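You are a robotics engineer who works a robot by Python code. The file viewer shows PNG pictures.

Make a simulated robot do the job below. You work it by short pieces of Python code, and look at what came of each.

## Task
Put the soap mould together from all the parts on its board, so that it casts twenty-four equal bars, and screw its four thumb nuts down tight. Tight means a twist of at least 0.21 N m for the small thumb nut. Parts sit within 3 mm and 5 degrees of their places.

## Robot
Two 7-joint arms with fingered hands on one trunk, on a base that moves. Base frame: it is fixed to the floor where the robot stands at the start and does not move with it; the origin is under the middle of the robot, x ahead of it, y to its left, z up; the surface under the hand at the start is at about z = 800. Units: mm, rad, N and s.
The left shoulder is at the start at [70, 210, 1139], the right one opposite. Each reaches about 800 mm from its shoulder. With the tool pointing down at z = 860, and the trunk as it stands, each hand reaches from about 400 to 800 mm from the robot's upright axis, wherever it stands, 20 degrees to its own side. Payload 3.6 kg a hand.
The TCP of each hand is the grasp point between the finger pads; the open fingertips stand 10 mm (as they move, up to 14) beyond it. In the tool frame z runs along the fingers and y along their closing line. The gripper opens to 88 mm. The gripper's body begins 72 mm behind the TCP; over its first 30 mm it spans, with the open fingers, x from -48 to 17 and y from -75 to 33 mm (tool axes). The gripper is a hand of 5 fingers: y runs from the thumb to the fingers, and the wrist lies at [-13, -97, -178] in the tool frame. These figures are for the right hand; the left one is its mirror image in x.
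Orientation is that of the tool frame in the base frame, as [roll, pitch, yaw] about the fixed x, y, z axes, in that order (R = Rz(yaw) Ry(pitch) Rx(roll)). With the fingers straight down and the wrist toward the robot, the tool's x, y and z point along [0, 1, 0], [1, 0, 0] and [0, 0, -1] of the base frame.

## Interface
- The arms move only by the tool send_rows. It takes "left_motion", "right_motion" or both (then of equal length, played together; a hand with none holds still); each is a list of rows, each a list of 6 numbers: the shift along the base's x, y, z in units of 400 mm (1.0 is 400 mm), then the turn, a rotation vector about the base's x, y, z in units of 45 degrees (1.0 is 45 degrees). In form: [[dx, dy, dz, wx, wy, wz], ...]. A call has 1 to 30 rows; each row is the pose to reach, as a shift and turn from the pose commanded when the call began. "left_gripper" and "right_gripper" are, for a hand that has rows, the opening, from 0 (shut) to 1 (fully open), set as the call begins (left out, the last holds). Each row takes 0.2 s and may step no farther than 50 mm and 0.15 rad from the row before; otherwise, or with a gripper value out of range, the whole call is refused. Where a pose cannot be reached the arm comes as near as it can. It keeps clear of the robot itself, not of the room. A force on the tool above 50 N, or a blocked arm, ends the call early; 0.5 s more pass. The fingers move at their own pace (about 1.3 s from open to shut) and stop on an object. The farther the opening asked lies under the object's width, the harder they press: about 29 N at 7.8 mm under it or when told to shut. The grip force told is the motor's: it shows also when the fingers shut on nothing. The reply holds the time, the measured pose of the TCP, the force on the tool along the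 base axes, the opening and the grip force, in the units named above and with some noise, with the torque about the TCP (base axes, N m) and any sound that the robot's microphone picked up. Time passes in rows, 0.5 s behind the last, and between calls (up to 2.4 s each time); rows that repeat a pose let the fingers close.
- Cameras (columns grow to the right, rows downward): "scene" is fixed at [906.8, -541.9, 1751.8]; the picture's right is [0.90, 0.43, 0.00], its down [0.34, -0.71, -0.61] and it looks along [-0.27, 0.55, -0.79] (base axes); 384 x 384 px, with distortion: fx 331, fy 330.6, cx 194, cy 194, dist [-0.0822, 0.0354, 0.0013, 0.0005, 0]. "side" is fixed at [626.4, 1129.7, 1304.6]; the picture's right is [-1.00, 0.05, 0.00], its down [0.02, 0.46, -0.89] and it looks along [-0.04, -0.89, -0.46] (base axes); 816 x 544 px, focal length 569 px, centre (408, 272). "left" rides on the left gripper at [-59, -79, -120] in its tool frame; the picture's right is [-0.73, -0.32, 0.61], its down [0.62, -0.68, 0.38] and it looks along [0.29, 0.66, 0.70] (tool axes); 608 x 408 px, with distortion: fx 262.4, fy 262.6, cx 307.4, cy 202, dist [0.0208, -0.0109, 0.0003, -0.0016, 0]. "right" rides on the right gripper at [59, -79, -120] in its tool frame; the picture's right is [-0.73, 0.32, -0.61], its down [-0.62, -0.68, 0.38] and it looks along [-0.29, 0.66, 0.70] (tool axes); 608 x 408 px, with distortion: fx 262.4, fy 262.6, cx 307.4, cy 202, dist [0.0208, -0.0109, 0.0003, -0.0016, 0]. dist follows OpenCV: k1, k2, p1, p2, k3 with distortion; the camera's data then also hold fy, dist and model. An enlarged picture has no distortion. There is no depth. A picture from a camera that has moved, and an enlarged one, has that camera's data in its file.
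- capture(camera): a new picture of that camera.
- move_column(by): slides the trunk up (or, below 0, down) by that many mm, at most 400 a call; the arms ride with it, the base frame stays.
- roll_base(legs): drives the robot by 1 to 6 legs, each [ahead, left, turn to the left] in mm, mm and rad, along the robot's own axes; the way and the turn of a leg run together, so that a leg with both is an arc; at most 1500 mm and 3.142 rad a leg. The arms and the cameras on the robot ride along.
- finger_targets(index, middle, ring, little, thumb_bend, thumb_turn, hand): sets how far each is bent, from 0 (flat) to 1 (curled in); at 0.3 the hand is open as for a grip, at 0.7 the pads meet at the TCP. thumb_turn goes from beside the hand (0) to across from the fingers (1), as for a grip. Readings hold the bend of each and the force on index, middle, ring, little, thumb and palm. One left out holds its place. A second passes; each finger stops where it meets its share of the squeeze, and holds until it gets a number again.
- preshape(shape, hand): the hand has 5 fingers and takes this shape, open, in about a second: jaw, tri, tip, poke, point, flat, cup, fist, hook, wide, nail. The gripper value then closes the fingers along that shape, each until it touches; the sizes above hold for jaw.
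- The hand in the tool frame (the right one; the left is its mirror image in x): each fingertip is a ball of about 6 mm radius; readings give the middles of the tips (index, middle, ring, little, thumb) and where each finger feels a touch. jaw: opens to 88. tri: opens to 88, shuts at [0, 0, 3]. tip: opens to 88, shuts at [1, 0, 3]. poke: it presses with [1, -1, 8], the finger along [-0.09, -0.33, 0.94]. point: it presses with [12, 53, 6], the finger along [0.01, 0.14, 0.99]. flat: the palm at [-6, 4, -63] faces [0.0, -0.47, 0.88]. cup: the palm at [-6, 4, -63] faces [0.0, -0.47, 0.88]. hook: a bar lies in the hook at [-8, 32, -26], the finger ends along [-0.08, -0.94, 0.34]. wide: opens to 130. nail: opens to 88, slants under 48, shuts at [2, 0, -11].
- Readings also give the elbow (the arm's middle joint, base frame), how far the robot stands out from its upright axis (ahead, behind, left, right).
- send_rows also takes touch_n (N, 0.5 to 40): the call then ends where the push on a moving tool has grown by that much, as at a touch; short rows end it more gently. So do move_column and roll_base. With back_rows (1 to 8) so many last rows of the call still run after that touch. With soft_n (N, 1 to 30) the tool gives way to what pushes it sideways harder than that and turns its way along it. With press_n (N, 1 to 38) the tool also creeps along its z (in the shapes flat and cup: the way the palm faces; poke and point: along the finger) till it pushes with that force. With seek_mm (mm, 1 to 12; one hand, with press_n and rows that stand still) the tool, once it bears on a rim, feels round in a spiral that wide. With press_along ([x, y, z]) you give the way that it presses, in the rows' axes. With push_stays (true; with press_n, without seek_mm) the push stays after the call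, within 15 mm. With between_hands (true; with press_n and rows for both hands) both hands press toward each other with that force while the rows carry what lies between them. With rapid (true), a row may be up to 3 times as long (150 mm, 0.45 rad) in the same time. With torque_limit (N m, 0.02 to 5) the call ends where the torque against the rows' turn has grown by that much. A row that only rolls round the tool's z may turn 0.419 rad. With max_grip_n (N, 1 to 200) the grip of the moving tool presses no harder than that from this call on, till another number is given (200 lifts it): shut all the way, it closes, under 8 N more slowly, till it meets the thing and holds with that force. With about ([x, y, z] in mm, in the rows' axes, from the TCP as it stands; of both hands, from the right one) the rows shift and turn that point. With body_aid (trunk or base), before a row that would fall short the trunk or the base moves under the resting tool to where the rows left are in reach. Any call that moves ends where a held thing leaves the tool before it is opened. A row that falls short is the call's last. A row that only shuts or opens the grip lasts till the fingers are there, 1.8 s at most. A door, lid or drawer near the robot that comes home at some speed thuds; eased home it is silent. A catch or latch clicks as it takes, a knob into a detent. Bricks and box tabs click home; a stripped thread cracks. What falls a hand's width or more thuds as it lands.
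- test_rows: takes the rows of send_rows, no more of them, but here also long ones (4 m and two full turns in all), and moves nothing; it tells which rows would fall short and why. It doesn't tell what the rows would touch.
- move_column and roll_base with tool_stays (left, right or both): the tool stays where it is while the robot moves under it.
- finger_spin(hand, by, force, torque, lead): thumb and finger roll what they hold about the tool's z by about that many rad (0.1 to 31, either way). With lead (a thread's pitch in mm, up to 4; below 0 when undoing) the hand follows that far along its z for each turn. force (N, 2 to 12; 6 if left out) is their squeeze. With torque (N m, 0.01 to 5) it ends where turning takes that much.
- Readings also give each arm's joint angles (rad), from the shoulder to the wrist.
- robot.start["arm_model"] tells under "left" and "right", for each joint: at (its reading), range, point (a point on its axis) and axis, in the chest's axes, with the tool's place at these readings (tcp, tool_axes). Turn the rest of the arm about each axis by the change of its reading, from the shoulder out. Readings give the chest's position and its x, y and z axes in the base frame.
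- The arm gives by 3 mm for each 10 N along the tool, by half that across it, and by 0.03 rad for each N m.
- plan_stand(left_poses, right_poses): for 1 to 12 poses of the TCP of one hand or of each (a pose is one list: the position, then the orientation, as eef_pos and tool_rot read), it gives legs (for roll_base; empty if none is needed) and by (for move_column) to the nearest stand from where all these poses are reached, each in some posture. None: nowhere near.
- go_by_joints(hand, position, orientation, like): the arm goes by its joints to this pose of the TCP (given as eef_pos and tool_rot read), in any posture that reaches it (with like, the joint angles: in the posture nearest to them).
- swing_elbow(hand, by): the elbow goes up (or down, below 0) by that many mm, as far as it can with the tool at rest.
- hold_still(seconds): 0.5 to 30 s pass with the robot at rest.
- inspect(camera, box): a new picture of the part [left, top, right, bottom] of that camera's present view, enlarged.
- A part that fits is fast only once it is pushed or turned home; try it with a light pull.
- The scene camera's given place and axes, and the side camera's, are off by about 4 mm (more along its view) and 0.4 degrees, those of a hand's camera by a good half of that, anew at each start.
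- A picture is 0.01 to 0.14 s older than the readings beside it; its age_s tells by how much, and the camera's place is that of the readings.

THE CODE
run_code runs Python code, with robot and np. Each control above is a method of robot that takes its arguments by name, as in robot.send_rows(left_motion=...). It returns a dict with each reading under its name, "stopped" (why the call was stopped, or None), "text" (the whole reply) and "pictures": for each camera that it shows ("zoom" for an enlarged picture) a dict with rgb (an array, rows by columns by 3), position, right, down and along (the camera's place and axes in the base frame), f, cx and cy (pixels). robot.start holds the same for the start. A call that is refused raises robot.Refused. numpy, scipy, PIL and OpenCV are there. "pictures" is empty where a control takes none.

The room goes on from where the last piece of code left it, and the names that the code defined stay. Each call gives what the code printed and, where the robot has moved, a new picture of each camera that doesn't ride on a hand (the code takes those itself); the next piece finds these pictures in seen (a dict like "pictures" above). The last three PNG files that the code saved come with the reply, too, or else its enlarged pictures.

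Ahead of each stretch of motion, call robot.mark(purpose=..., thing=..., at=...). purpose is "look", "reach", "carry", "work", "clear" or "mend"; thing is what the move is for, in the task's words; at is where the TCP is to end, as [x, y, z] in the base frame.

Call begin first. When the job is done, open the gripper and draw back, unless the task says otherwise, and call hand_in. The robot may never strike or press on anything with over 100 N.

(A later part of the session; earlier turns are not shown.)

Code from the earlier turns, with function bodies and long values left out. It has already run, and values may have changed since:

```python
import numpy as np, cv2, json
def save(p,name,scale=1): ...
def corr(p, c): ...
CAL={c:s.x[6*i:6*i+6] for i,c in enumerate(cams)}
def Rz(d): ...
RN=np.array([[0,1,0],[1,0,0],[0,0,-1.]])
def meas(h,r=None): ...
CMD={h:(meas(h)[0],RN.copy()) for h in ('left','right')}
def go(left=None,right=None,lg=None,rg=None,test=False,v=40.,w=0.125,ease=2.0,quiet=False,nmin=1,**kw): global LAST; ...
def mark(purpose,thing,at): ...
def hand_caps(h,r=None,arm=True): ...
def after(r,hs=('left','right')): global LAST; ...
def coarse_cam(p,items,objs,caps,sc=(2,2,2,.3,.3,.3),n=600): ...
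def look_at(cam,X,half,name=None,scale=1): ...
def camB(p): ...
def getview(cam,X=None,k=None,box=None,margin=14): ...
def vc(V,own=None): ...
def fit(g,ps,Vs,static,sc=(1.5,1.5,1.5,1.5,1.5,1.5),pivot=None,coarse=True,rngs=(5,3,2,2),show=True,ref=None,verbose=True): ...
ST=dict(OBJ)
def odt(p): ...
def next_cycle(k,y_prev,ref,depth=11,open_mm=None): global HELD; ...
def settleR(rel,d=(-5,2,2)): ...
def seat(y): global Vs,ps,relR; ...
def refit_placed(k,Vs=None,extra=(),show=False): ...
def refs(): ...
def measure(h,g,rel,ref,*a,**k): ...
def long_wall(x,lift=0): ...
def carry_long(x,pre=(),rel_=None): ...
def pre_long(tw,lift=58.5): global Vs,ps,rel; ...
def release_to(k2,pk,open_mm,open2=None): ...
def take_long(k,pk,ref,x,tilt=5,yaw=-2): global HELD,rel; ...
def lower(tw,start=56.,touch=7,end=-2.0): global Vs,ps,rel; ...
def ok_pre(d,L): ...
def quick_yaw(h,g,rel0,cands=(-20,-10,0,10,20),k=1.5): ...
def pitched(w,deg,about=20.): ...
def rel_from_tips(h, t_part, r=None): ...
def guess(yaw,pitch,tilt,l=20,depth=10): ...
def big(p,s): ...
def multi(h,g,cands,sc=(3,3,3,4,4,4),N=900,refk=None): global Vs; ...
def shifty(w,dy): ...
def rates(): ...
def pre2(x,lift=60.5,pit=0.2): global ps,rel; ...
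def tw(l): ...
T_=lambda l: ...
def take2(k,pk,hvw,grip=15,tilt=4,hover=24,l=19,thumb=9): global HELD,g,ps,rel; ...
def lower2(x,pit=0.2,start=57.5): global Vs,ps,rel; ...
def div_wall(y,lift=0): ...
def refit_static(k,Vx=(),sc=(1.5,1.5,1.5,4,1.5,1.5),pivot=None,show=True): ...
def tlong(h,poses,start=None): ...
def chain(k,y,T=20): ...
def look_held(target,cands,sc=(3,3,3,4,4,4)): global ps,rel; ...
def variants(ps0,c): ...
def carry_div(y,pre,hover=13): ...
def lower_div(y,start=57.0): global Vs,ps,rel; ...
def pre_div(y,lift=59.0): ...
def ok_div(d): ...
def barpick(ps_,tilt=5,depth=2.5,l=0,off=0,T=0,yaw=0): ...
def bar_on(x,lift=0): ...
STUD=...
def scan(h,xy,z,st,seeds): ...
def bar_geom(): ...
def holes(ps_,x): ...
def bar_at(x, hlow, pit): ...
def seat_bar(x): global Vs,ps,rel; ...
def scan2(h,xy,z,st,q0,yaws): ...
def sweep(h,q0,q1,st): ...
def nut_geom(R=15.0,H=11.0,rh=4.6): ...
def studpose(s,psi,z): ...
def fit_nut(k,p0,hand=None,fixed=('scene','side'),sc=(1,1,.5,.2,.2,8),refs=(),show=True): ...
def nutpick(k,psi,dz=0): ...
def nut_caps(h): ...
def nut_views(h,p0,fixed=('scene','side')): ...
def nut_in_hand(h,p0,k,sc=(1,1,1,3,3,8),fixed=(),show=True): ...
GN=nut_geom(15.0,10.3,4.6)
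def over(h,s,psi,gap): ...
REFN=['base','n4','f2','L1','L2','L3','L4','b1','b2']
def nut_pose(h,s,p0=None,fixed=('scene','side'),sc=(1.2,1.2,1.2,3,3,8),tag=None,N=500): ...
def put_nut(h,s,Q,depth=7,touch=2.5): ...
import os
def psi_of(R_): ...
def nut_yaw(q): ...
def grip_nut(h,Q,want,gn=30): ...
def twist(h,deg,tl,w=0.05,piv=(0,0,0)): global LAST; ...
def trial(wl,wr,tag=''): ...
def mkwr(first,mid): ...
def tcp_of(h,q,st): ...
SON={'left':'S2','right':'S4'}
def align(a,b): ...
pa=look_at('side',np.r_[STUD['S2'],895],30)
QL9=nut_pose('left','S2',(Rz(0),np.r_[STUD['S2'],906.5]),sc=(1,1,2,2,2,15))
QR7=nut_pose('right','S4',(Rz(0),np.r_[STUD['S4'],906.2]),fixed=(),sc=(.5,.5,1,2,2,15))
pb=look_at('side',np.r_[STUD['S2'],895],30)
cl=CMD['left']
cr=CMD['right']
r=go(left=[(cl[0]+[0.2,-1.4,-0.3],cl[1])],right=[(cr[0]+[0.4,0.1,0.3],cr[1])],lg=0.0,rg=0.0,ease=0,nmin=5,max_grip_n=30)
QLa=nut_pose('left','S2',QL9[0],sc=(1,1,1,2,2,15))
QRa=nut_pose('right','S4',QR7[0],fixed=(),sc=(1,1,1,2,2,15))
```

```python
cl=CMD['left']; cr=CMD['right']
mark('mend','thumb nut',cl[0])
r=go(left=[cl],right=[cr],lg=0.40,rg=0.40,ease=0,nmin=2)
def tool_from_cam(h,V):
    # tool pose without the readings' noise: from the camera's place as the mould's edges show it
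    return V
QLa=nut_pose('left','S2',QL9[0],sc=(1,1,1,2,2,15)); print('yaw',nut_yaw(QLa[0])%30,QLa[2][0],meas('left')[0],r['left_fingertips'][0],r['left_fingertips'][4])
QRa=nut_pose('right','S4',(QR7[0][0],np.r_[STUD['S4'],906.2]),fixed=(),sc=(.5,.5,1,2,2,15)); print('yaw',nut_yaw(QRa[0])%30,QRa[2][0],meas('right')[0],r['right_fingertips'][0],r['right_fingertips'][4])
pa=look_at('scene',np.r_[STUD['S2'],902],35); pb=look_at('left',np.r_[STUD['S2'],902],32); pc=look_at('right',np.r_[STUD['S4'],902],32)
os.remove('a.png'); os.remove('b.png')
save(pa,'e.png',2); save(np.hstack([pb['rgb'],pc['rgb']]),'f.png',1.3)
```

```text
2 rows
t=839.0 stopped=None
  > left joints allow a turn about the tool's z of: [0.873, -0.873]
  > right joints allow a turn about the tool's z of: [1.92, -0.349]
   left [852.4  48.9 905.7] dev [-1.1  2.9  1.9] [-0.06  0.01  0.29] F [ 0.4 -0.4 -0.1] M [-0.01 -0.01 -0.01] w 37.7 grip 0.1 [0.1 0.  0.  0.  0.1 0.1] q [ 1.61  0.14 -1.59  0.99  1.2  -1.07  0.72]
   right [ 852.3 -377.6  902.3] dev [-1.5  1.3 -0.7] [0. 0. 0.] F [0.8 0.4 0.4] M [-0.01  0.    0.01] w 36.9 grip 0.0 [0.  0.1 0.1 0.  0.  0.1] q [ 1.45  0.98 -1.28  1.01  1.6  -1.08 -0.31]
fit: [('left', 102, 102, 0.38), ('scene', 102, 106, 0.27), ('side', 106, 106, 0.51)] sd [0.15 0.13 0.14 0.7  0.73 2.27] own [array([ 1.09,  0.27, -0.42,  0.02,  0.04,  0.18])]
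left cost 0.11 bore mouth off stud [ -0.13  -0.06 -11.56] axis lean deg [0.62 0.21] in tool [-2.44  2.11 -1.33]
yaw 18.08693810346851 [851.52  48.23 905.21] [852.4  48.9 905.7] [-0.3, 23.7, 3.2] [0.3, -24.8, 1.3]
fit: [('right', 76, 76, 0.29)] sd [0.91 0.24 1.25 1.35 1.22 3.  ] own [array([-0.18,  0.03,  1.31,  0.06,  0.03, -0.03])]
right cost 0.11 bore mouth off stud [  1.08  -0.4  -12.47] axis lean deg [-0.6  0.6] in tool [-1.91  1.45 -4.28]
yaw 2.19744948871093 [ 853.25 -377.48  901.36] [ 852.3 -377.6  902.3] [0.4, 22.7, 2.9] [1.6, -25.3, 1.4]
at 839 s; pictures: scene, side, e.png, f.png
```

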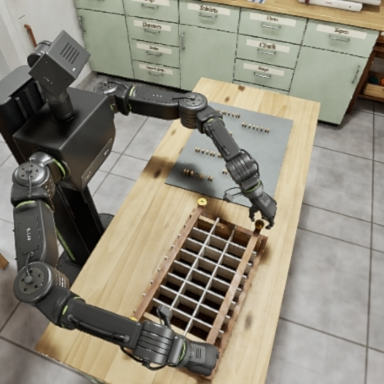

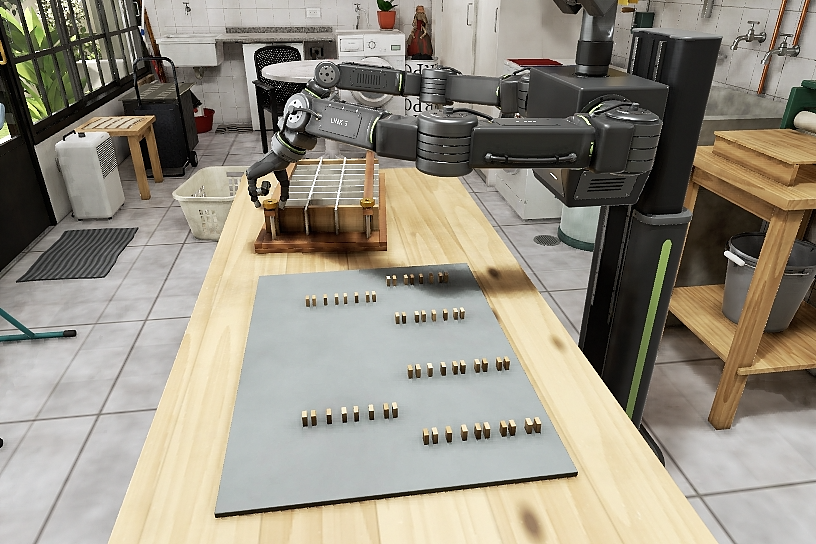

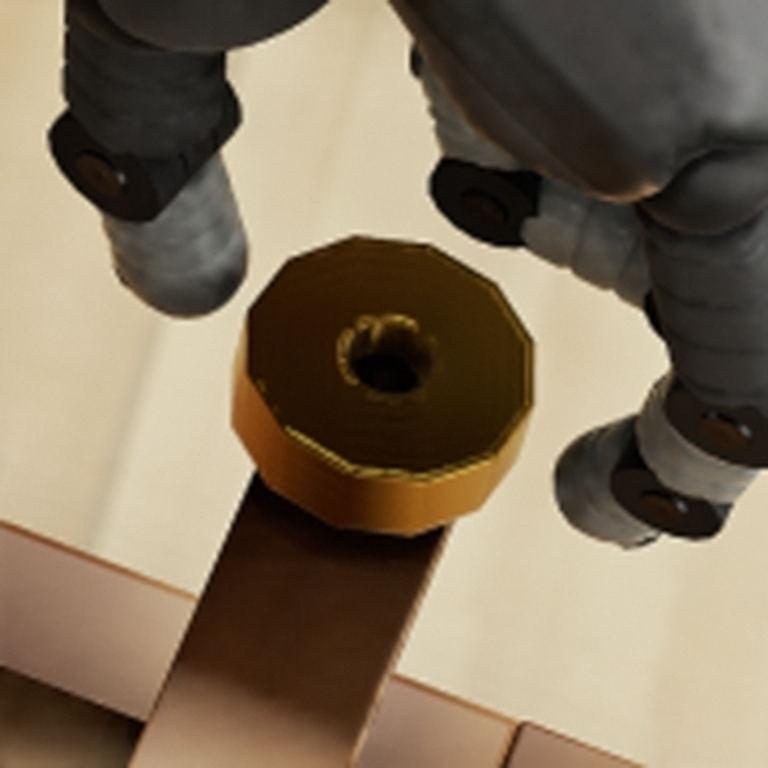

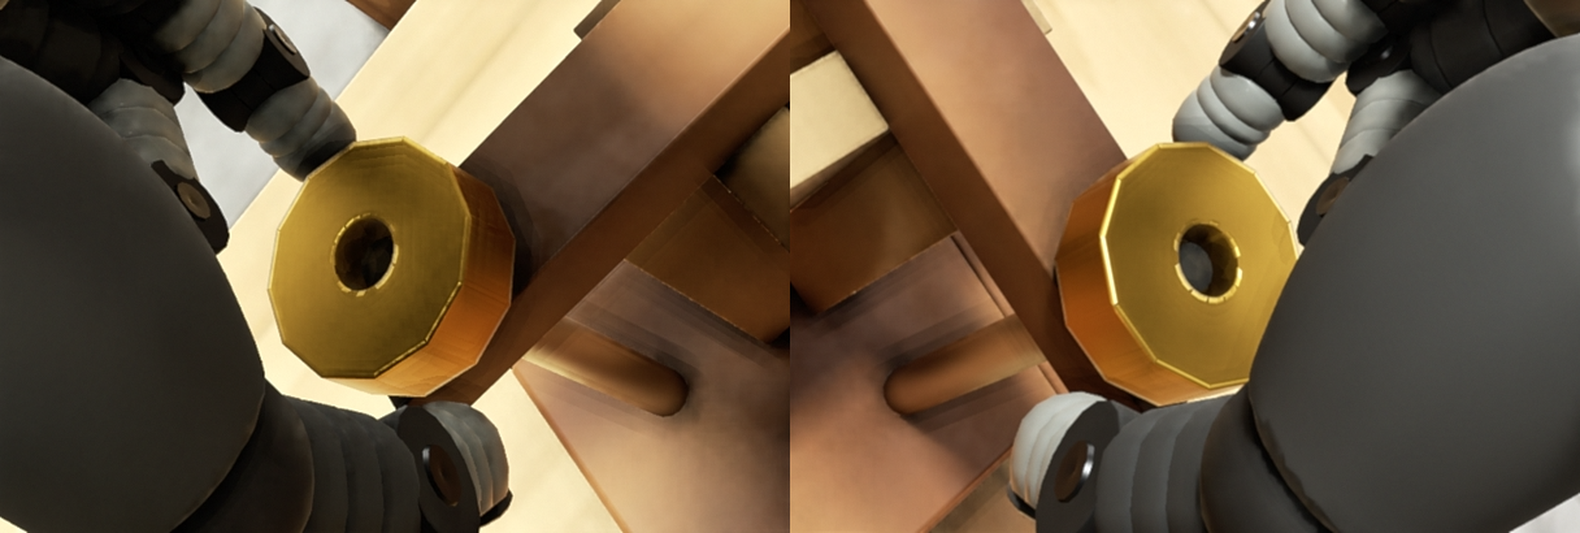

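```python
def tool_nf(h):
    rf=[ST[x] for x in REFN]; others=list(ST.values())
    V=getview(h,box=[0,0,608,408],k=3); V['caps']=nut_caps(h)[:-2]+hand_caps(h,None,False)[-3:]
    own=coarse_cam(vc(V,np.zeros(6)),rf,others,hand_caps(h,None,False),sc=(.8,.8,.8,.12,.12,.12),n=500); V['own']=own
    p0=(Rz(NY[h]),np.r_[STUD[SON[h]],906.4])
    q=fit(GN,p0,[V],others,pivot=p0[1],sc=(.2,.2,.3,.3,.3,5),coarse=False,show=False,ref=rf,rngs=(4,3,2,2))
    raw=V['p']; a=corr(raw,CAL[h]); b=corr(raw,CAL[h]+V['own']); dR=camB(b)@camB(a).T; Rm=meas(h)[1]
    mount=np.array([59 if h=='right' else -59,-79,-120.]); t_raw=np.array(raw['position'])-Rm@mount
    tp=(b['position']+dR@(t_raw-a['position']),dR@Rm); rel=tp[1].T@(p0[1]-tp[0])
    print(h,'tool',tp[0],'stud axis in tool',rel,'nut yaw',nut_yaw(q)%30); return tp,rel,q
NY={'left':18.,'right':2.2}
for h in ('left','right'):
    for i in range(2): tool_nf(h)
```

```text
fit: [('left', 101, 101, 0.32)] sd [0.34 0.21 0.5  0.72 0.68 2.59] own [array([ 1.14,  0.48, -0.3 ,  0.03,  0.06,  0.11])]
left tool [853.23  48.13 903.25] stud axis in tool [-2.58  0.37 -3.16] nut yaw 17.903090630118648
fit: [('left', 102, 102, 0.31)] sd [0.34 0.21 0.5  0.71 0.68 2.53] own [array([ 1.17,  0.47, -0.26,  0.03,  0.05,  0.11])]
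left tool [853.25  48.13 903.21] stud axis in tool [-2.59  0.36 -3.2 ] nut yaw 18.005538369946272
fit: [('right', 76, 76, 0.32)] sd [0.41 0.18 0.56 0.77 0.73 2.96] own [array([-0.18,  0.03,  1.29,  0.06,  0.03, -0.03])]
right tool [ 852.74 -376.78  901.76] stud axis in tool [-2.18  0.89 -4.65] nut yaw 2.2677464266837863
fit: [('right', 76, 76, 0.31)] sd [0.41 0.18 0.56 0.77 0.73 2.95] own [array([-0.18,  0.04,  1.3 ,  0.06,  0.03, -0.03])]
right tool [ 852.74 -376.78  901.75] stud axis in tool [-2.18  0.89 -4.66] nut yaw 2.3825351786942806
at 839 s; pictures: 3440_zoom.png, 3441_zoom.png, 3442_zoom.png
```

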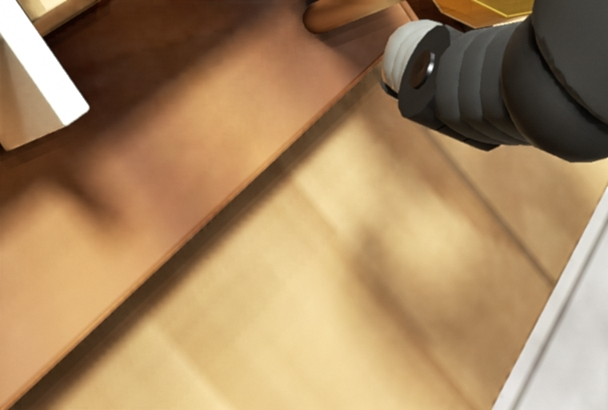

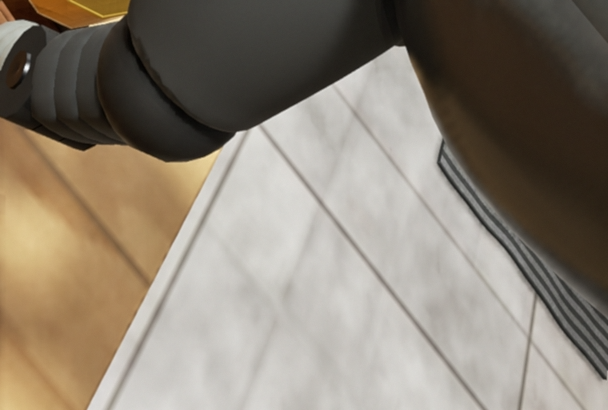

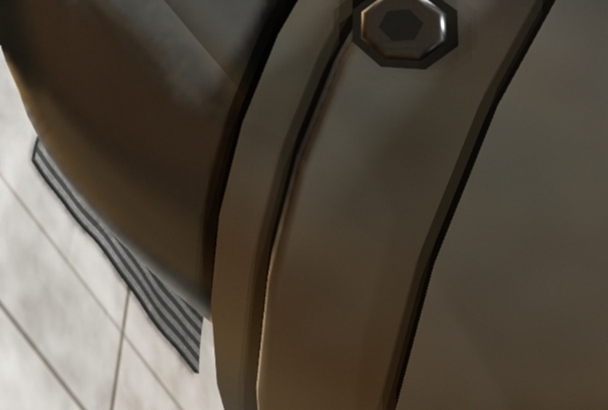

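```python
cl=CMD['left']; cr=CMD['right']
tl=(cl[0]+np.array([853.0,45.3,903.4])-[853.24,48.13,903.2],Rz(-12.3)@RN); tr=(cr[0]+np.array([854.24,-379.2,903.3])-[852.74,-376.78,901.76],Rz(32)@RN)
mark('work','thumb nut',[853,45.4,903.4])
r=go(left=[tl],right=[tr],ease=1,nmin=3)
TL_=tool_nf('left'); TR_=tool_nf('right')
for h in ('left','right'): print(r[h+'_fingertips'][0],r[h+'_fingertips'][4])
pa=look_at('scene',np.r_[STUD['S2'],902],35); save(pa,'e.png',1.5)
```

```text
3 rows
t=840.0 stopped=None
  > left joints allow a turn about the tool's z of: [0.698, -0.873]
  > right joints allow a turn about the tool's z of: [1.92, -0.175]
   left [853.3  42.5 903.8] dev [ 0.04 -0.67 -0.2 ] [-0.23  0.02 -0.06] F [ 0.1 -0.4 -0.1] M [ 0.01  0.01 -0.03] w 37.4 grip 0.0 [0. 0. 0. 0. 0. 0.] q [ 1.6   0.14 -1.56  0.97  1.23 -1.04  0.62]
   right [ 853.8 -380.1  904.1] dev [-1.5   1.22 -0.44] [-0.08 -0.09 -0.02] F [ 0.   0.  -0.1] M [ 0.    0.02 -0.03] w 36.7 grip 0.0 [0.  0.1 0.  0.  0.1 0. ] q [ 1.45  0.92 -1.23  0.86  1.7  -1.16 -0.6 ]
fit: [('left', 68, 68, 0.33)] sd [0.41 0.22 0.57 0.81 0.74 3.37] own [array([ 1.06,  0.4 , -0.15,  0.03,  0.06,  0.08])]
left tool [853.04  41.49 903.57] stud axis in tool [ 3.95 -0.7  -2.84] nut yaw 17.85484285574768
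fit: [('right', 72, 76, 0.24)] sd [0.4  0.16 0.57 0.8  0.72 2.9 ] own [array([-0.19,  0.41, -0.11,  0.04, -0.02, -0.11])]
right tool [ 854.78 -380.97  904.29] stud axis in tool [ 2.3   0.99 -2.12] nut yaw 1.5597029449649364
[-0.1, 23.2, 2.5] [0.3, -24.8, 1.3]
[0.4, 22.7, 2.9] [1.6, -25.3, 1.4]
at 840 s; pictures: scene, side, e.png
```

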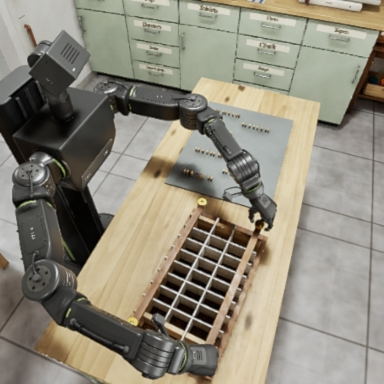

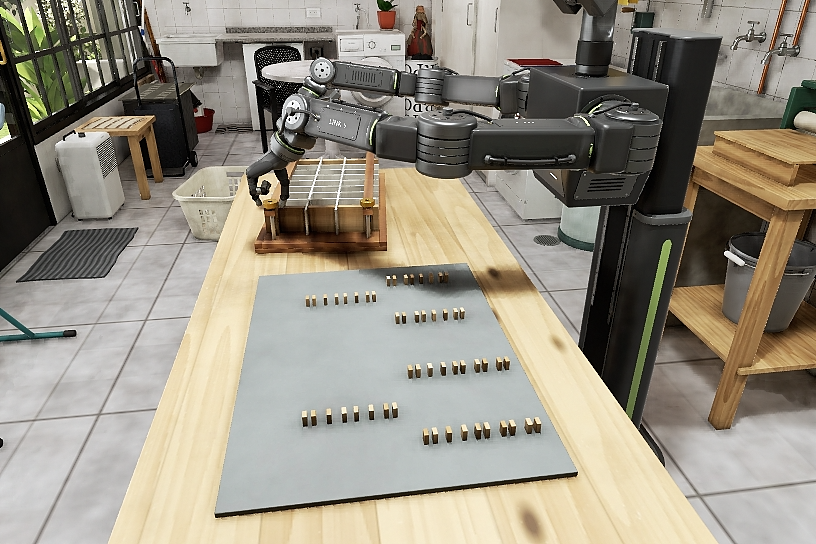

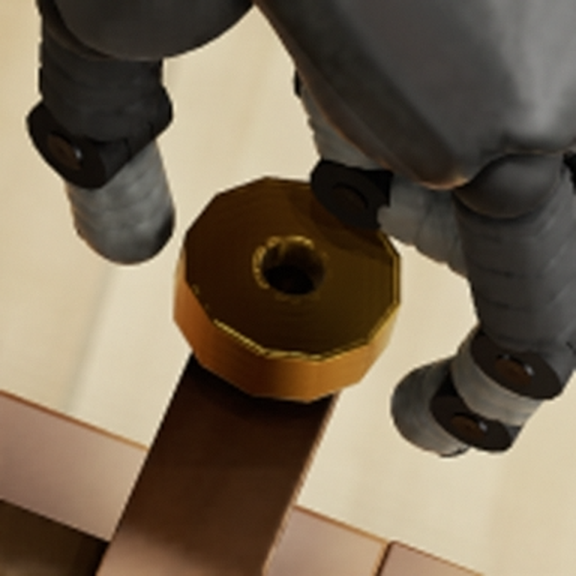

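```python
cl=CMD['left']; cr=CMD['right']
mark('work','thumb nut',[853,45.4,903.4])
r=go(left=[(cl[0]+[0.1,3.5,0],cl[1],2)],right=[(cr[0]+[-0.4,1.5,-0.6],cr[1],1)],ease=1,nmin=3)
TL_=tool_nf('left'); TR_=tool_nf('right')
pa=look_at('scene',np.r_[STUD['S2'],902],35); save(pa,'e.png',1.5)
```

```text
3 rows
t=841.0 stopped=None
  > left joints allow a turn about the tool's z of: [0.698, -0.873]
  > right joints allow a turn about the tool's z of: [1.92, -0.175]
   left [853.   46.8 905.1] dev [-0.36  0.13  1.1 ] [-0.23  0.02 -0.06] F [-1.   0.3 -0.5] M [-0.04 -0.02 -0.01] w 37.4 grip 0.0 [0.  0.1 0.  0.  0.1 0. ] q [ 1.6   0.14 -1.56  0.97  1.24 -1.04  0.61]
   right [ 854.3 -378.5  902.9] dev [-0.6   1.32 -1.04] [-0.12 -0.03 -0.25] F [-0.4  0.7  0.9] M [0.01 0.   0.  ] w 36.7 grip 0.0 [0.  0.1 0.1 0.  0.1 0. ] q [ 1.45  0.92 -1.23  0.87  1.7  -1.16 -0.59]
fit: [('left', 77, 79, 0.33)] sd [0.39 0.21 0.56 0.8  0.74 3.28] own [array([ 2.29,  0.49,  0.15, -0.01,  0.1 ,  0.11])]
left tool [853.61  45.12 904.8 ] stud axis in tool [ 0.29 -0.48 -1.6 ] nut yaw 17.58466586376747
fit: [('right', 66, 72, 0.25)] sd [0.41 0.17 0.57 0.81 0.74 3.05] own [array([ 0.43, -0.21,  1.31,  0.07,  0.08, -0.1 ])]
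right tool [ 854.6  -379.75  903.6 ] stud axis in tool [ 1.18  0.49 -2.81] nut yaw 1.2302419101039335
at 841 s; pictures: scene, side, e.png
```

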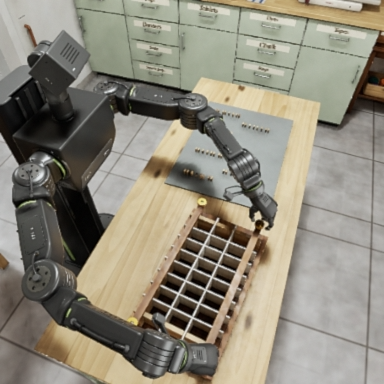

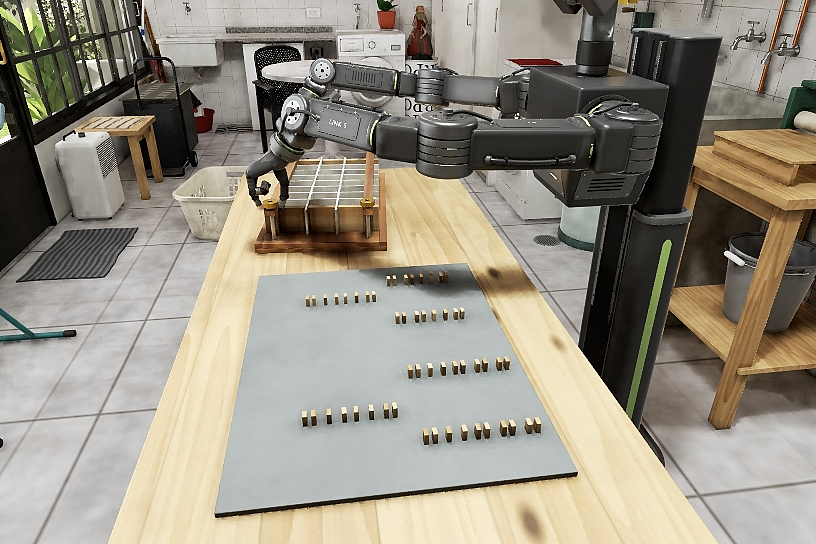

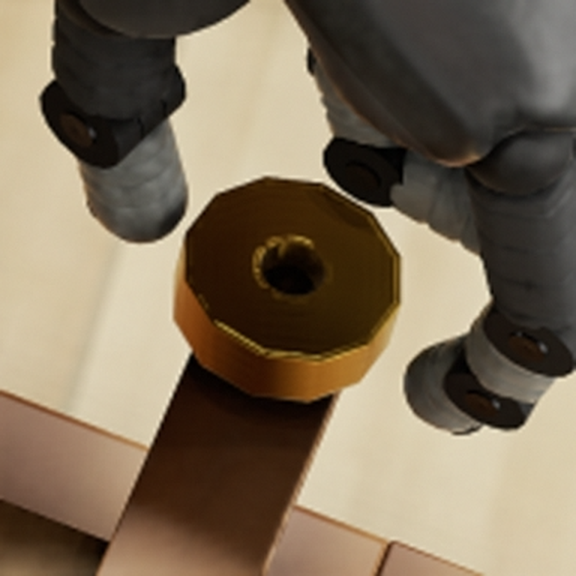

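```python
cl=CMD['left']
mark('work','thumb nut',[853,45.4,903.8])
r=go(left=[(cl[0]+[-0.6,0.1,-0.8],cl[1])],lg=0.0,ease=0,nmin=4,max_grip_n=26)
print(r['left_fingertips'][0],r['left_fingertips'][4])
F=np.array(r['left_force']); Fl=abs(F@CMD['left'][1][:,0])
print('side force',Fl)
if Fl<4:
    r=twist('left',36,0.29,w=0.05,piv=(0,0.8,0))
    NY['left']=8.; t=tool_nf('left')
pa=look_at('side',np.r_[STUD['S2'],900],30); save(pa,'e.png')
```

```text
4 rows
t=843.3 stopped=None
  > left joints allow a turn about the tool's z of: [0.698, -0.873]
   left [853.4  47.1 903.6] dev [0.64 0.33 0.4 ] [-0.24 -0.04  0.05] F [2.  3.7 1.7] M [-0.01 -0.03  0.01] w 23.7 grip 26.0 [18.1  0.   0.1  0.1 17.3  0. ] q [ 1.6   0.15 -1.56  0.98  1.23 -1.05  0.62]
[0.1, 16.2, 2.6] [1.0, -18.9, 3.1]
side force 4.04112939796043
at 843 s; pictures: scene, side, e.png
```

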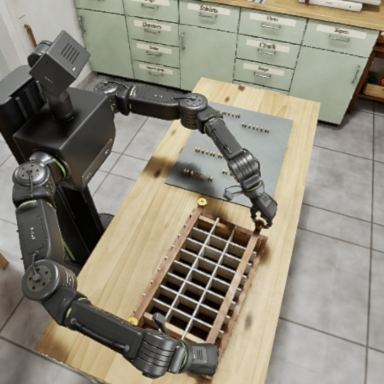

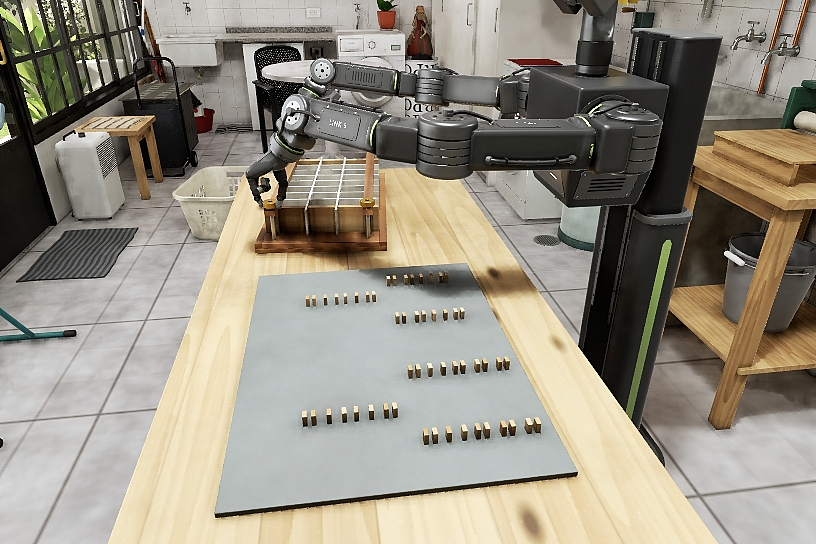

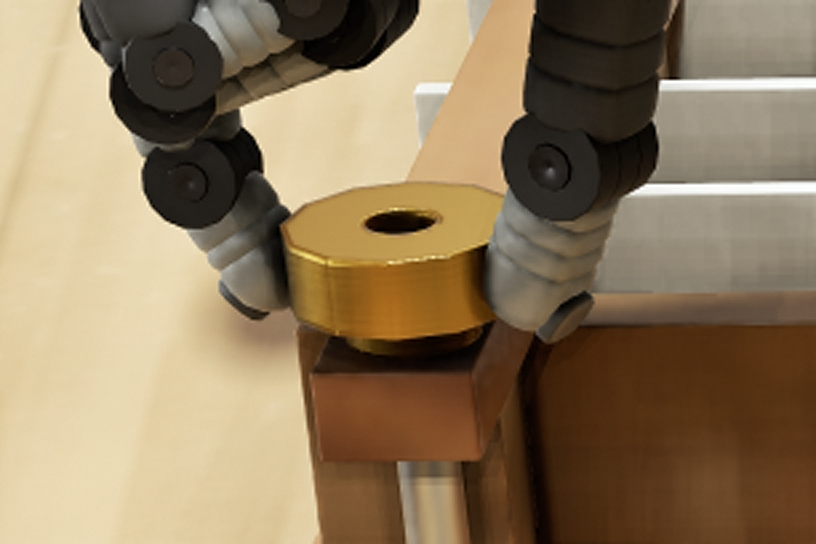

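```python
r=twist('left',37,0.29,w=0.05,piv=(0,0.3,0))
NY['left']=8.; t=tool_nf('left')
pa=look_at('side',np.r_[STUD['S2'],900],30); pb=look_at('scene',np.r_[STUD['S2'],902],35); save(pa,'e.png'); save(pb,'f.png',1.5)
```

```text
t=846.5 stopped=None
  > left joints allow a turn about the tool's z of: [0.175, -1.571]
   left [854.9  48.4 903.7] dev [2.04 1.47 0.5 ] [-0.06  0.02  0.55] F [7.1 5.1 2.1] M [ 0.   -0.02  0.19] w 21.3 grip 25.7 [25.2  0.1  0.1  0.  21.7  0. ] q [ 1.52  0.08 -1.31  0.67  1.59 -1.09 -0.43]
psi -48.74701614728308 tips [0.1, 16.2, 2.6] [0.7, -17.4, 1.6] touch [[-1.1, 13.4, 2.7], None, None, None, [0.7, -13.1, 2.0]]
fit: [('left', 63, 67, 0.74)] sd [0.41 0.24 0.59 0.84 0.8  3.86] own [array([ 0.66, -0.53, -0.33, -0.06,  0.04, -0.1 ])]
left tool [854.94  48.26 903.38] stud axis in tool [-3.12  0.92 -3.01] nut yaw 7.22294038688242
at 847 s; pictures: scene, side, e.png, f.png
```

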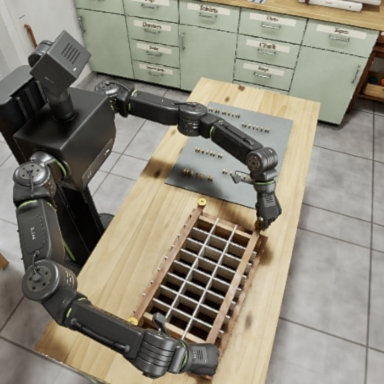

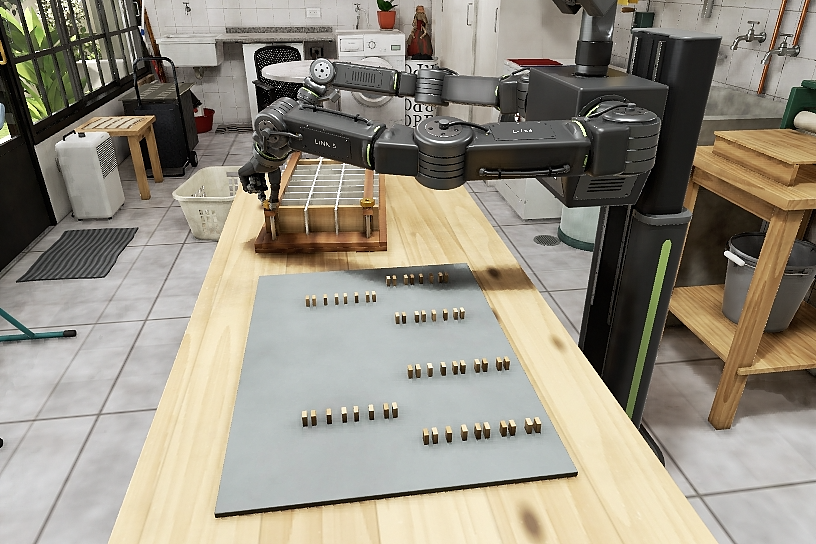

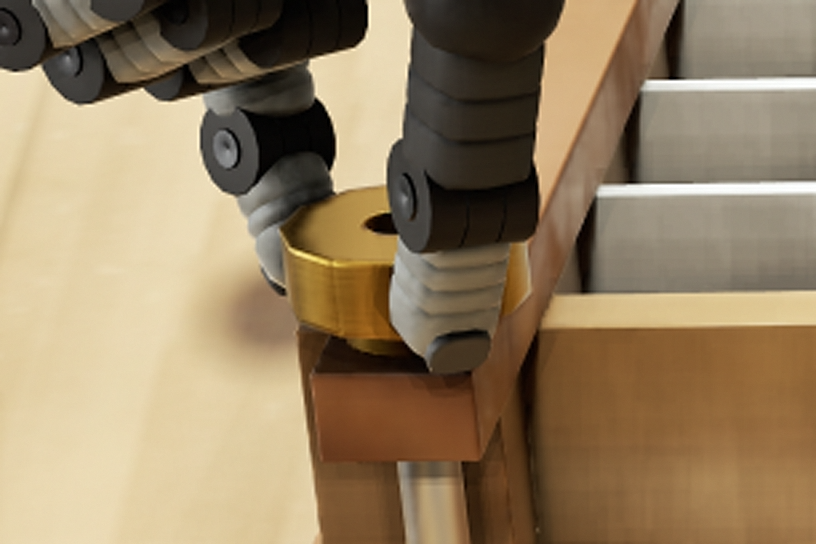

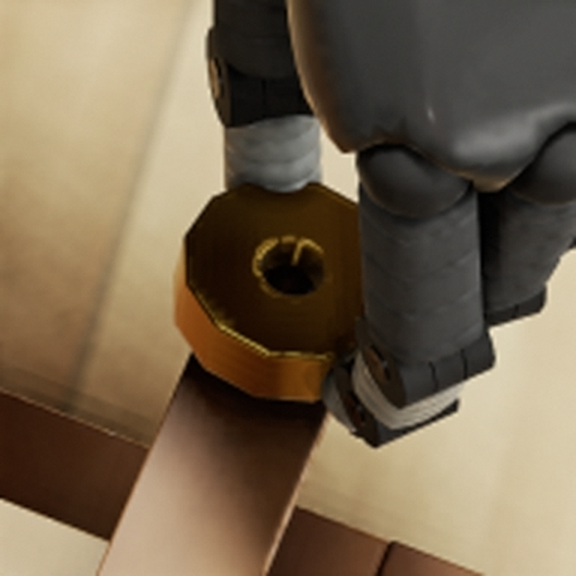

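```python
cl=CMD['left']
mark('work','thumb nut',[853,45.4,903.8])
r=go(left=[(cl[0]+[0,0,0.1],cl[1],0.06),(cl[0]+[0,-0.8,0.3],Rz(18)@RN)],lg=0.42,ease=1.5)
Q_=nut_pose('left','S2',(Rz(18),np.r_[STUD['S2'],906.4]),sc=(.5,.5,1,1,1,15)); NY['left']=nut_yaw(Q_[0]); print(NY['left']%30)
t=tool_nf('left'); print(r['left_fingertips'][0],r['left_fingertips'][4])
pa=look_at('side',np.r_[STUD['S2'],900],30); pb=look_at('scene',np.r_[STUD['S2'],902],35); save(pa,'e.png'); save(pb,'f.png',1.5); os.remove('a.png'); os.remove('b.png')
```

```text
13 rows
t=851.3 stopped=None
  > left joints allow a turn about the tool's z of: [1.222, -0.349]
   left [852.9  46.4 904. ] dev [0.04 0.27 0.5 ] [-0.3  -0.   -0.11] F [-0.3  0.5  1.4] M [-0.02  0.01 -0.01] w 38.6 grip 0.1 [0.1 0.1 0.1 0.  0.  0. ] q [ 1.61  0.01 -1.58  0.89  1.02 -1.3   1.17]
fit: [('left', 69, 75, 0.49), ('scene', 103, 106, 0.33), ('side', 97, 98, 0.51)] sd [0.16 0.17 0.15 0.68 0.78 2.92] own [array([-0.02, -0.14, -0.92,  0.08, -0.04,  0.06])]
left cost 0.17 bore mouth off stud [ -0.2   -0.08 -11.57] axis lean deg [0.78 0.28] in tool [-0.59  0.31 -1.69]
20.461611190191142
fit: [('left', 74, 75, 0.31)] sd [0.32 0.34 0.55 0.75 0.76 3.29] own [array([-0.01, -0.05, -0.81,  0.07, -0.05,  0.03])]
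left tool [853.15  44.65 903.6 ] stud axis in tool [ 0.79  0.32 -2.81] nut yaw 20.443899496052985
[0.2, 24.8, 2.3] [-0.6, -24.7, 1.3]
at 851 s; pictures: scene, side, e.png, f.png
```

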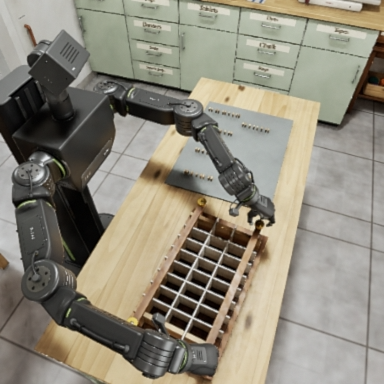

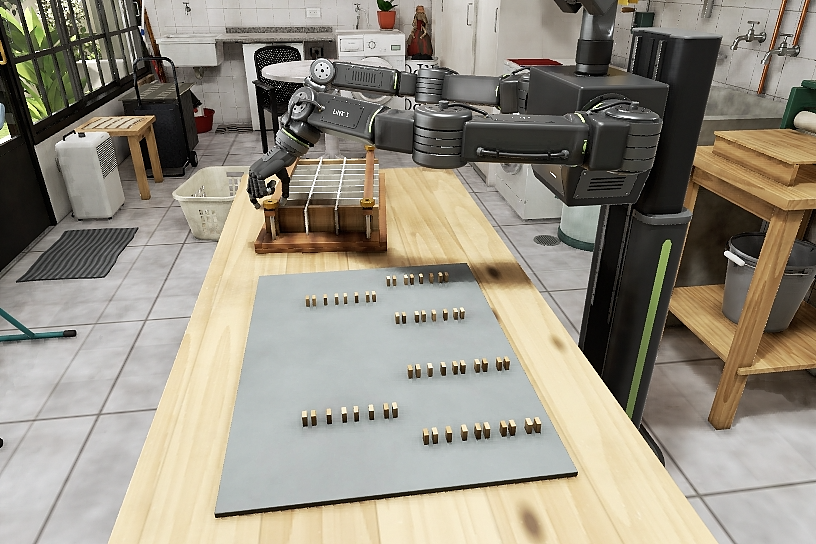

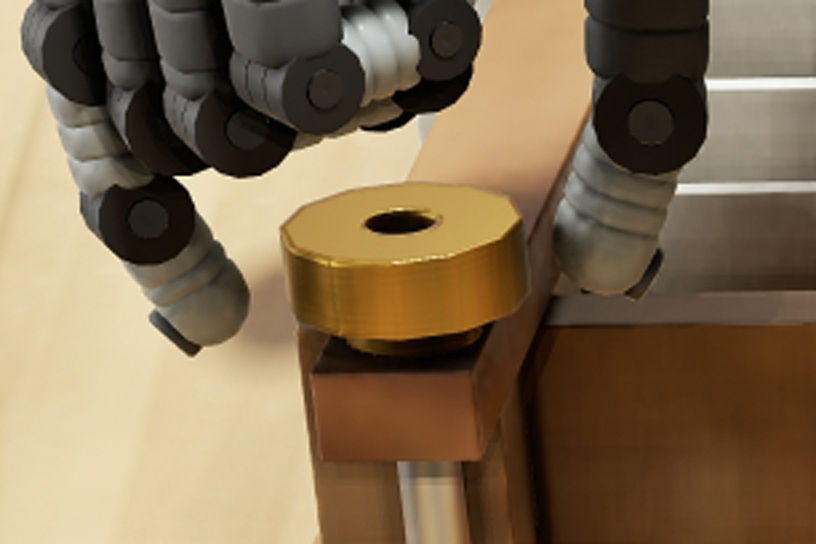

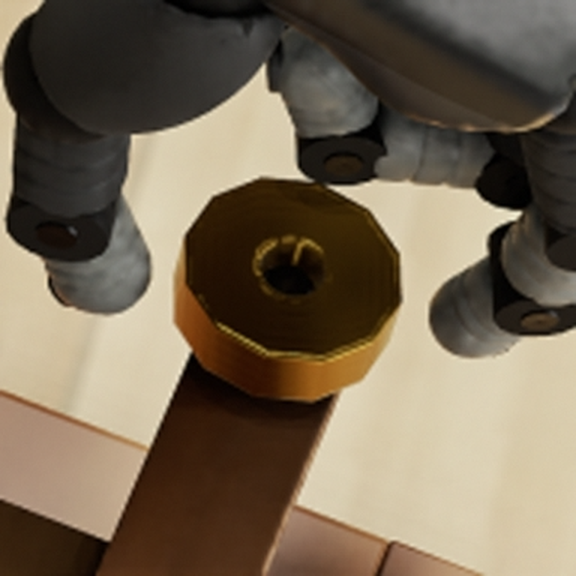

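```python
cl=CMD['left']
mark('work','thumb nut',[853,45.4,903.6])
r=go(left=[(cl[0]+[0,0,-0.2],Rz(20)@RN)],lg=0.0,ease=0,nmin=4,max_grip_n=28)
print(r['left_fingertips'][0],r['left_fingertips'][4])
F=np.array(r['left_force']); Fl=F@CMD['left'][1][:,0]; print('side force',Fl)
if abs(Fl)<6.5:
    r=twist('left',62,0.29,w=0.05,piv=(0.4,0.4,0))
pa=look_at('side',np.r_[STUD['S2'],900],30); pb=look_at('scene',np.r_[STUD['S2'],902],35); save(pa,'e.png'); save(pb,'f.png',1.5)
```

```text
4 rows
t=852.8 stopped=None
  > left joints allow a turn about the tool's z of: [1.396, -0.349]
   left [851.9  46.7 903.9] dev [-0.96  0.57  0.6 ] [-0.16  0.1  -0.22] F [-2.3  0.9 -0.3] M [0.05 0.   0.05] w 20.9 grip 28.1 [24.2  0.1  0.   0.  25.   0. ] q [ 1.61 -0.   -1.58  0.87  1.02 -1.32  1.2 ]
[-0.4, 16.5, 3.0] [-0.2, -17.8, 2.5]
side force 1.6323696883563557
t=859.1 stopped=None
  > left joints allow a turn about the tool's z of: [0.175, -1.396]
   left [852.4  45.3 903.8] dev [-0.13 -1.32  0.5 ] [0.18 0.12 0.87] F [-3.4 -1.3  0.2] M [ 0.02 -0.06  0.37] w 20.3 grip 28.2 [25.7  0.   0.   0.  28.9  0.1] q [ 1.51  0.12 -1.33  0.79  1.48 -1.05 -0.19]
psi -41.126548656533835 tips [0.3, 16.6, 2.7] [-0.2, -17.8, 2.5] touch [[-0.9, 13.9, 1.9], None, None, None, [1.2, -14.9, 2.8]]
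at 859 s; pictures: scene, side, e.png, f.png
```

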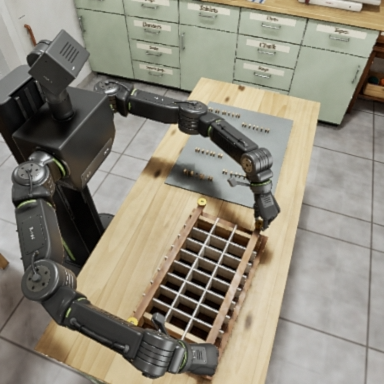

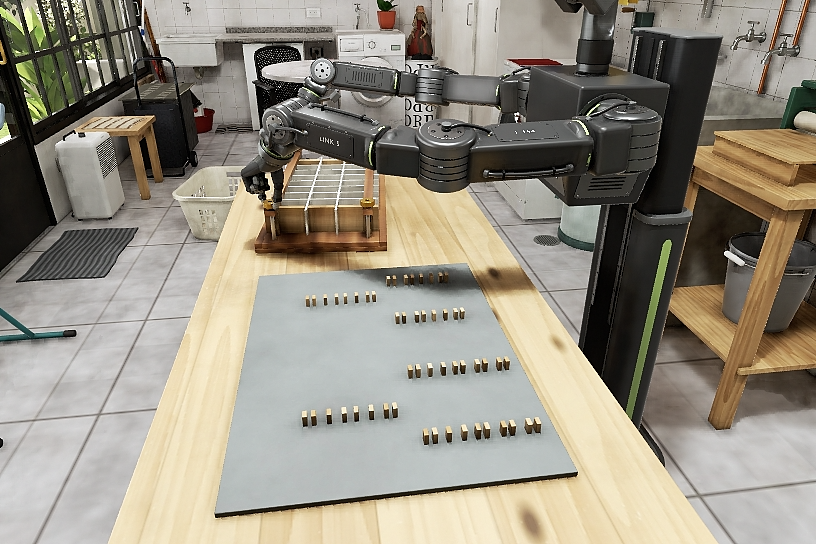

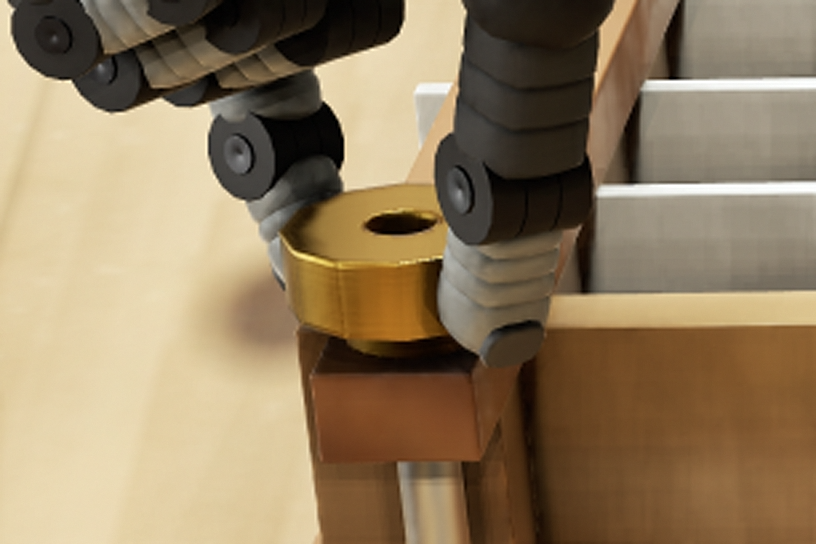

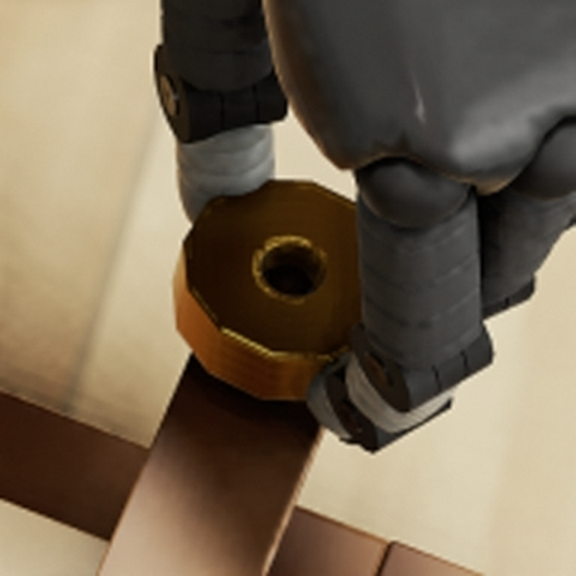

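```python
cl=CMD['left']
end=(cl[0]+[-110,140,110],Rz(-25)@RN)
mark('clear','thumb nut',end[0])
r=go(left=[(cl[0]+[0,0,0.3],cl[1],0.15),(cl[0]+[0,0,35],cl[1],16),end],lg=0.6,ease=1.5)
NY['right']=1.8
Q_=nut_pose('right','S4',(Rz(1.8),np.r_[STUD['S4'],906.3]),sc=(.5,.5,1,1,1,15)); print(nut_yaw(Q_[0])%30)
t=tool_nf('right'); print(r['right_fingertips'][0],r['right_fingertips'][4])
pa=look_at('side',np.r_[STUD['S2'],900],30); pb=look_at('side',np.r_[STUD['S4'],900],35); save(np.hstack([pa['rgb'],pb['rgb']]),'e.png'); os.remove('a.png'); os.remove('b.png')
```

```text
11 rows
t=863.0 stopped=None
  > left joints allow a turn about the tool's z of: [1.047, -1.571]
   left [ 741.8  187.7 1014.5] dev [-0.73  1.08  1.2 ] [ 0.    0.41 -0.26] F [-0.3  0.2  0.1] M [-0.01 -0.01  0.01] w 52.6 grip 0.2 [0.1 0.1 0.  0.1 0.  0. ] q [ 1.76  0.74 -1.43  1.6   1.5  -1.23  0.36]
fit: [('right', 72, 72, 0.27)] sd [0.83 0.17 1.16 1.18 1.   3.03] own [array([ 0.39, -0.2 ,  1.45,  0.06,  0.07, -0.1 ])]
right cost 0.06 bore mouth off stud [  0.99  -0.26 -12.52] axis lean deg [-0.51  0.34] in tool [-0.15 -0.8  -3.  ]
1.394124883050412
fit: [('right', 65, 72, 0.19)] sd [0.41 0.16 0.57 0.81 0.75 3.  ] own [array([ 0.38, -0.19,  1.45,  0.06,  0.07, -0.1 ])]
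right tool [ 854.64 -379.53  903.66] stud axis in tool [ 1.    0.33 -2.74] nut yaw 1.42831892594599
[0.4, 22.7, 2.9] [1.6, -25.3, 1.4]
at 863 s; pictures: scene, side, e.png
```

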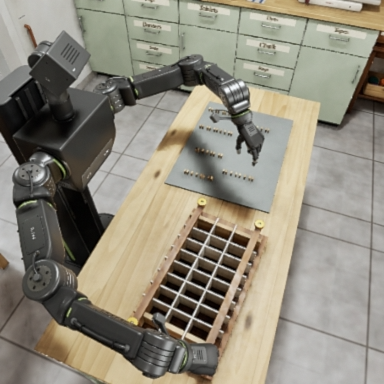

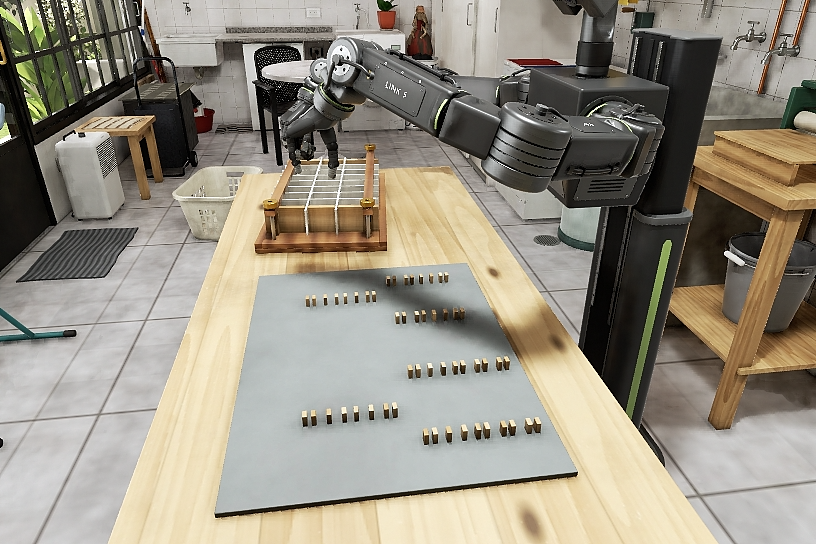

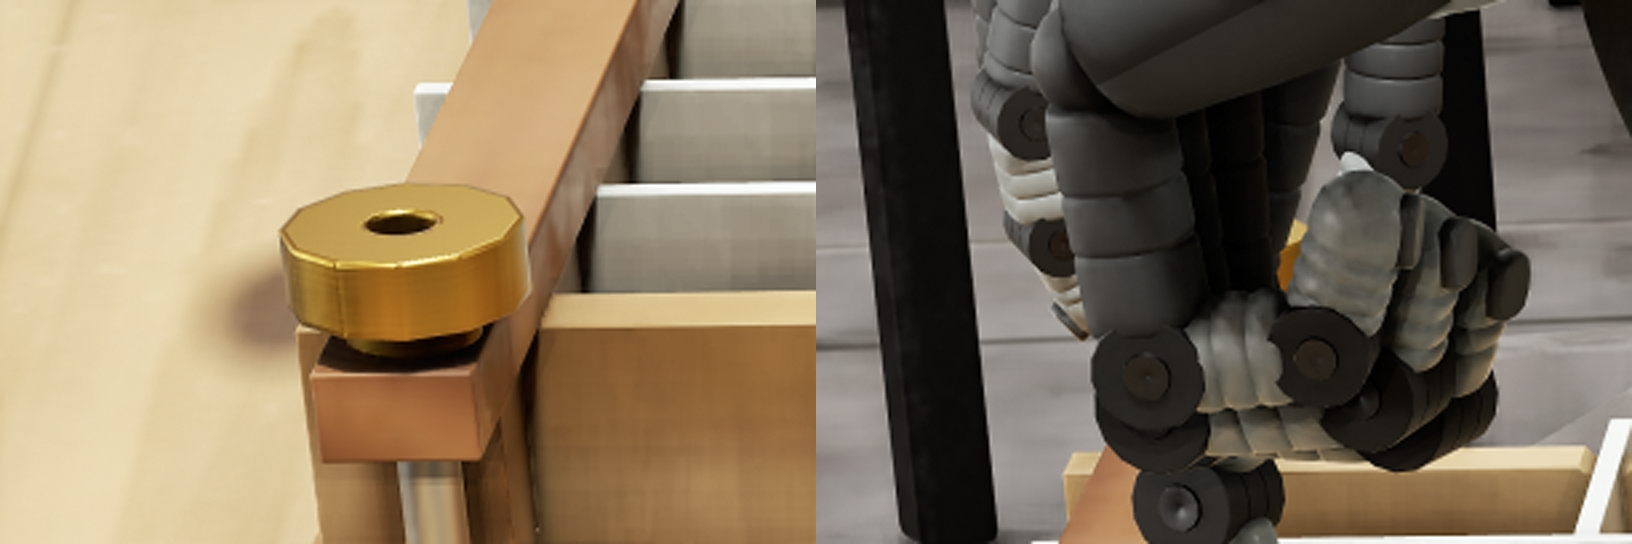

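```python
cr=CMD['right']
mark('work','thumb nut',[854.4,-379,903.4])
r=go(right=[(cr[0]+[0,0,-0.2],Rz(31.5)@RN)],rg=0.0,ease=0,nmin=4,max_grip_n=28)
print(r['right_fingertips'][0],r['right_fingertips'][4])
F=np.array(r['right_force']); Fl=F@CMD['right'][1][:,0]; print('side force',Fl)
pa=look_at('right',np.r_[STUD['S4'],902],32)
if abs(Fl)<6.5:
    r=twist('right',65,0.29,w=0.05,piv=(0.8,0.4,0))
pb=look_at('right',np.r_[STUD['S4'],902],32); save(np.hstack([pa['rgb'],pb['rgb']]),'f.png',1.3)
```

```text
4 rows
t=864.5 stopped=None
  > right joints allow a turn about the tool's z of: [1.92, -0.349]
   right [ 854.  -378.1  902.9] dev [-0.9   1.72 -0.84] [-0.03 -0.06 -0.03] F [-1.9  1.2 -0.8] M [0.02 0.   0.07] w 19.6 grip 27.9 [26.1  0.1  0.   0.  26.7  0. ] q [ 1.45  0.92 -1.23  0.86  1.7  -1.16 -0.59]
[-0.1, 15.7, 3.2] [-0.2, -17.0, 0.8]
side force 2.015915470185214
t=867.3 stopped=stopped in row 9 (right hand): the torque grew by the amount asked; the commanded pose is now the measured one
  > right joints allow a turn about the tool's z of: [1.571, -0.698]
  > stopped in row 9 (right hand): the torque grew by the amount asked; the commanded pose is now the measured one
   right [ 854.8 -376.4  903.8] dev [0.75 2.98 0.06] [-0.04 -0.21 43.94] F [-0.2 -0.1 -0.4] M [ 0.04 -0.02  0.39] w 18.4 grip 28.6 [31.6  0.   0.1  0.1 31.3  0. ] q [ 1.46  1.   -1.29  1.12  1.43 -1.05  0.01]
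psi 10.439490245297574 tips [2.7, 16.8, 2.9] [-6.1, -16.8, 1.7] touch [[1.6, 14.3, 2.4], None, None, None, [-4.7, -14.5, 2.6]]
at 867 s; pictures: scene, side, f.png
```

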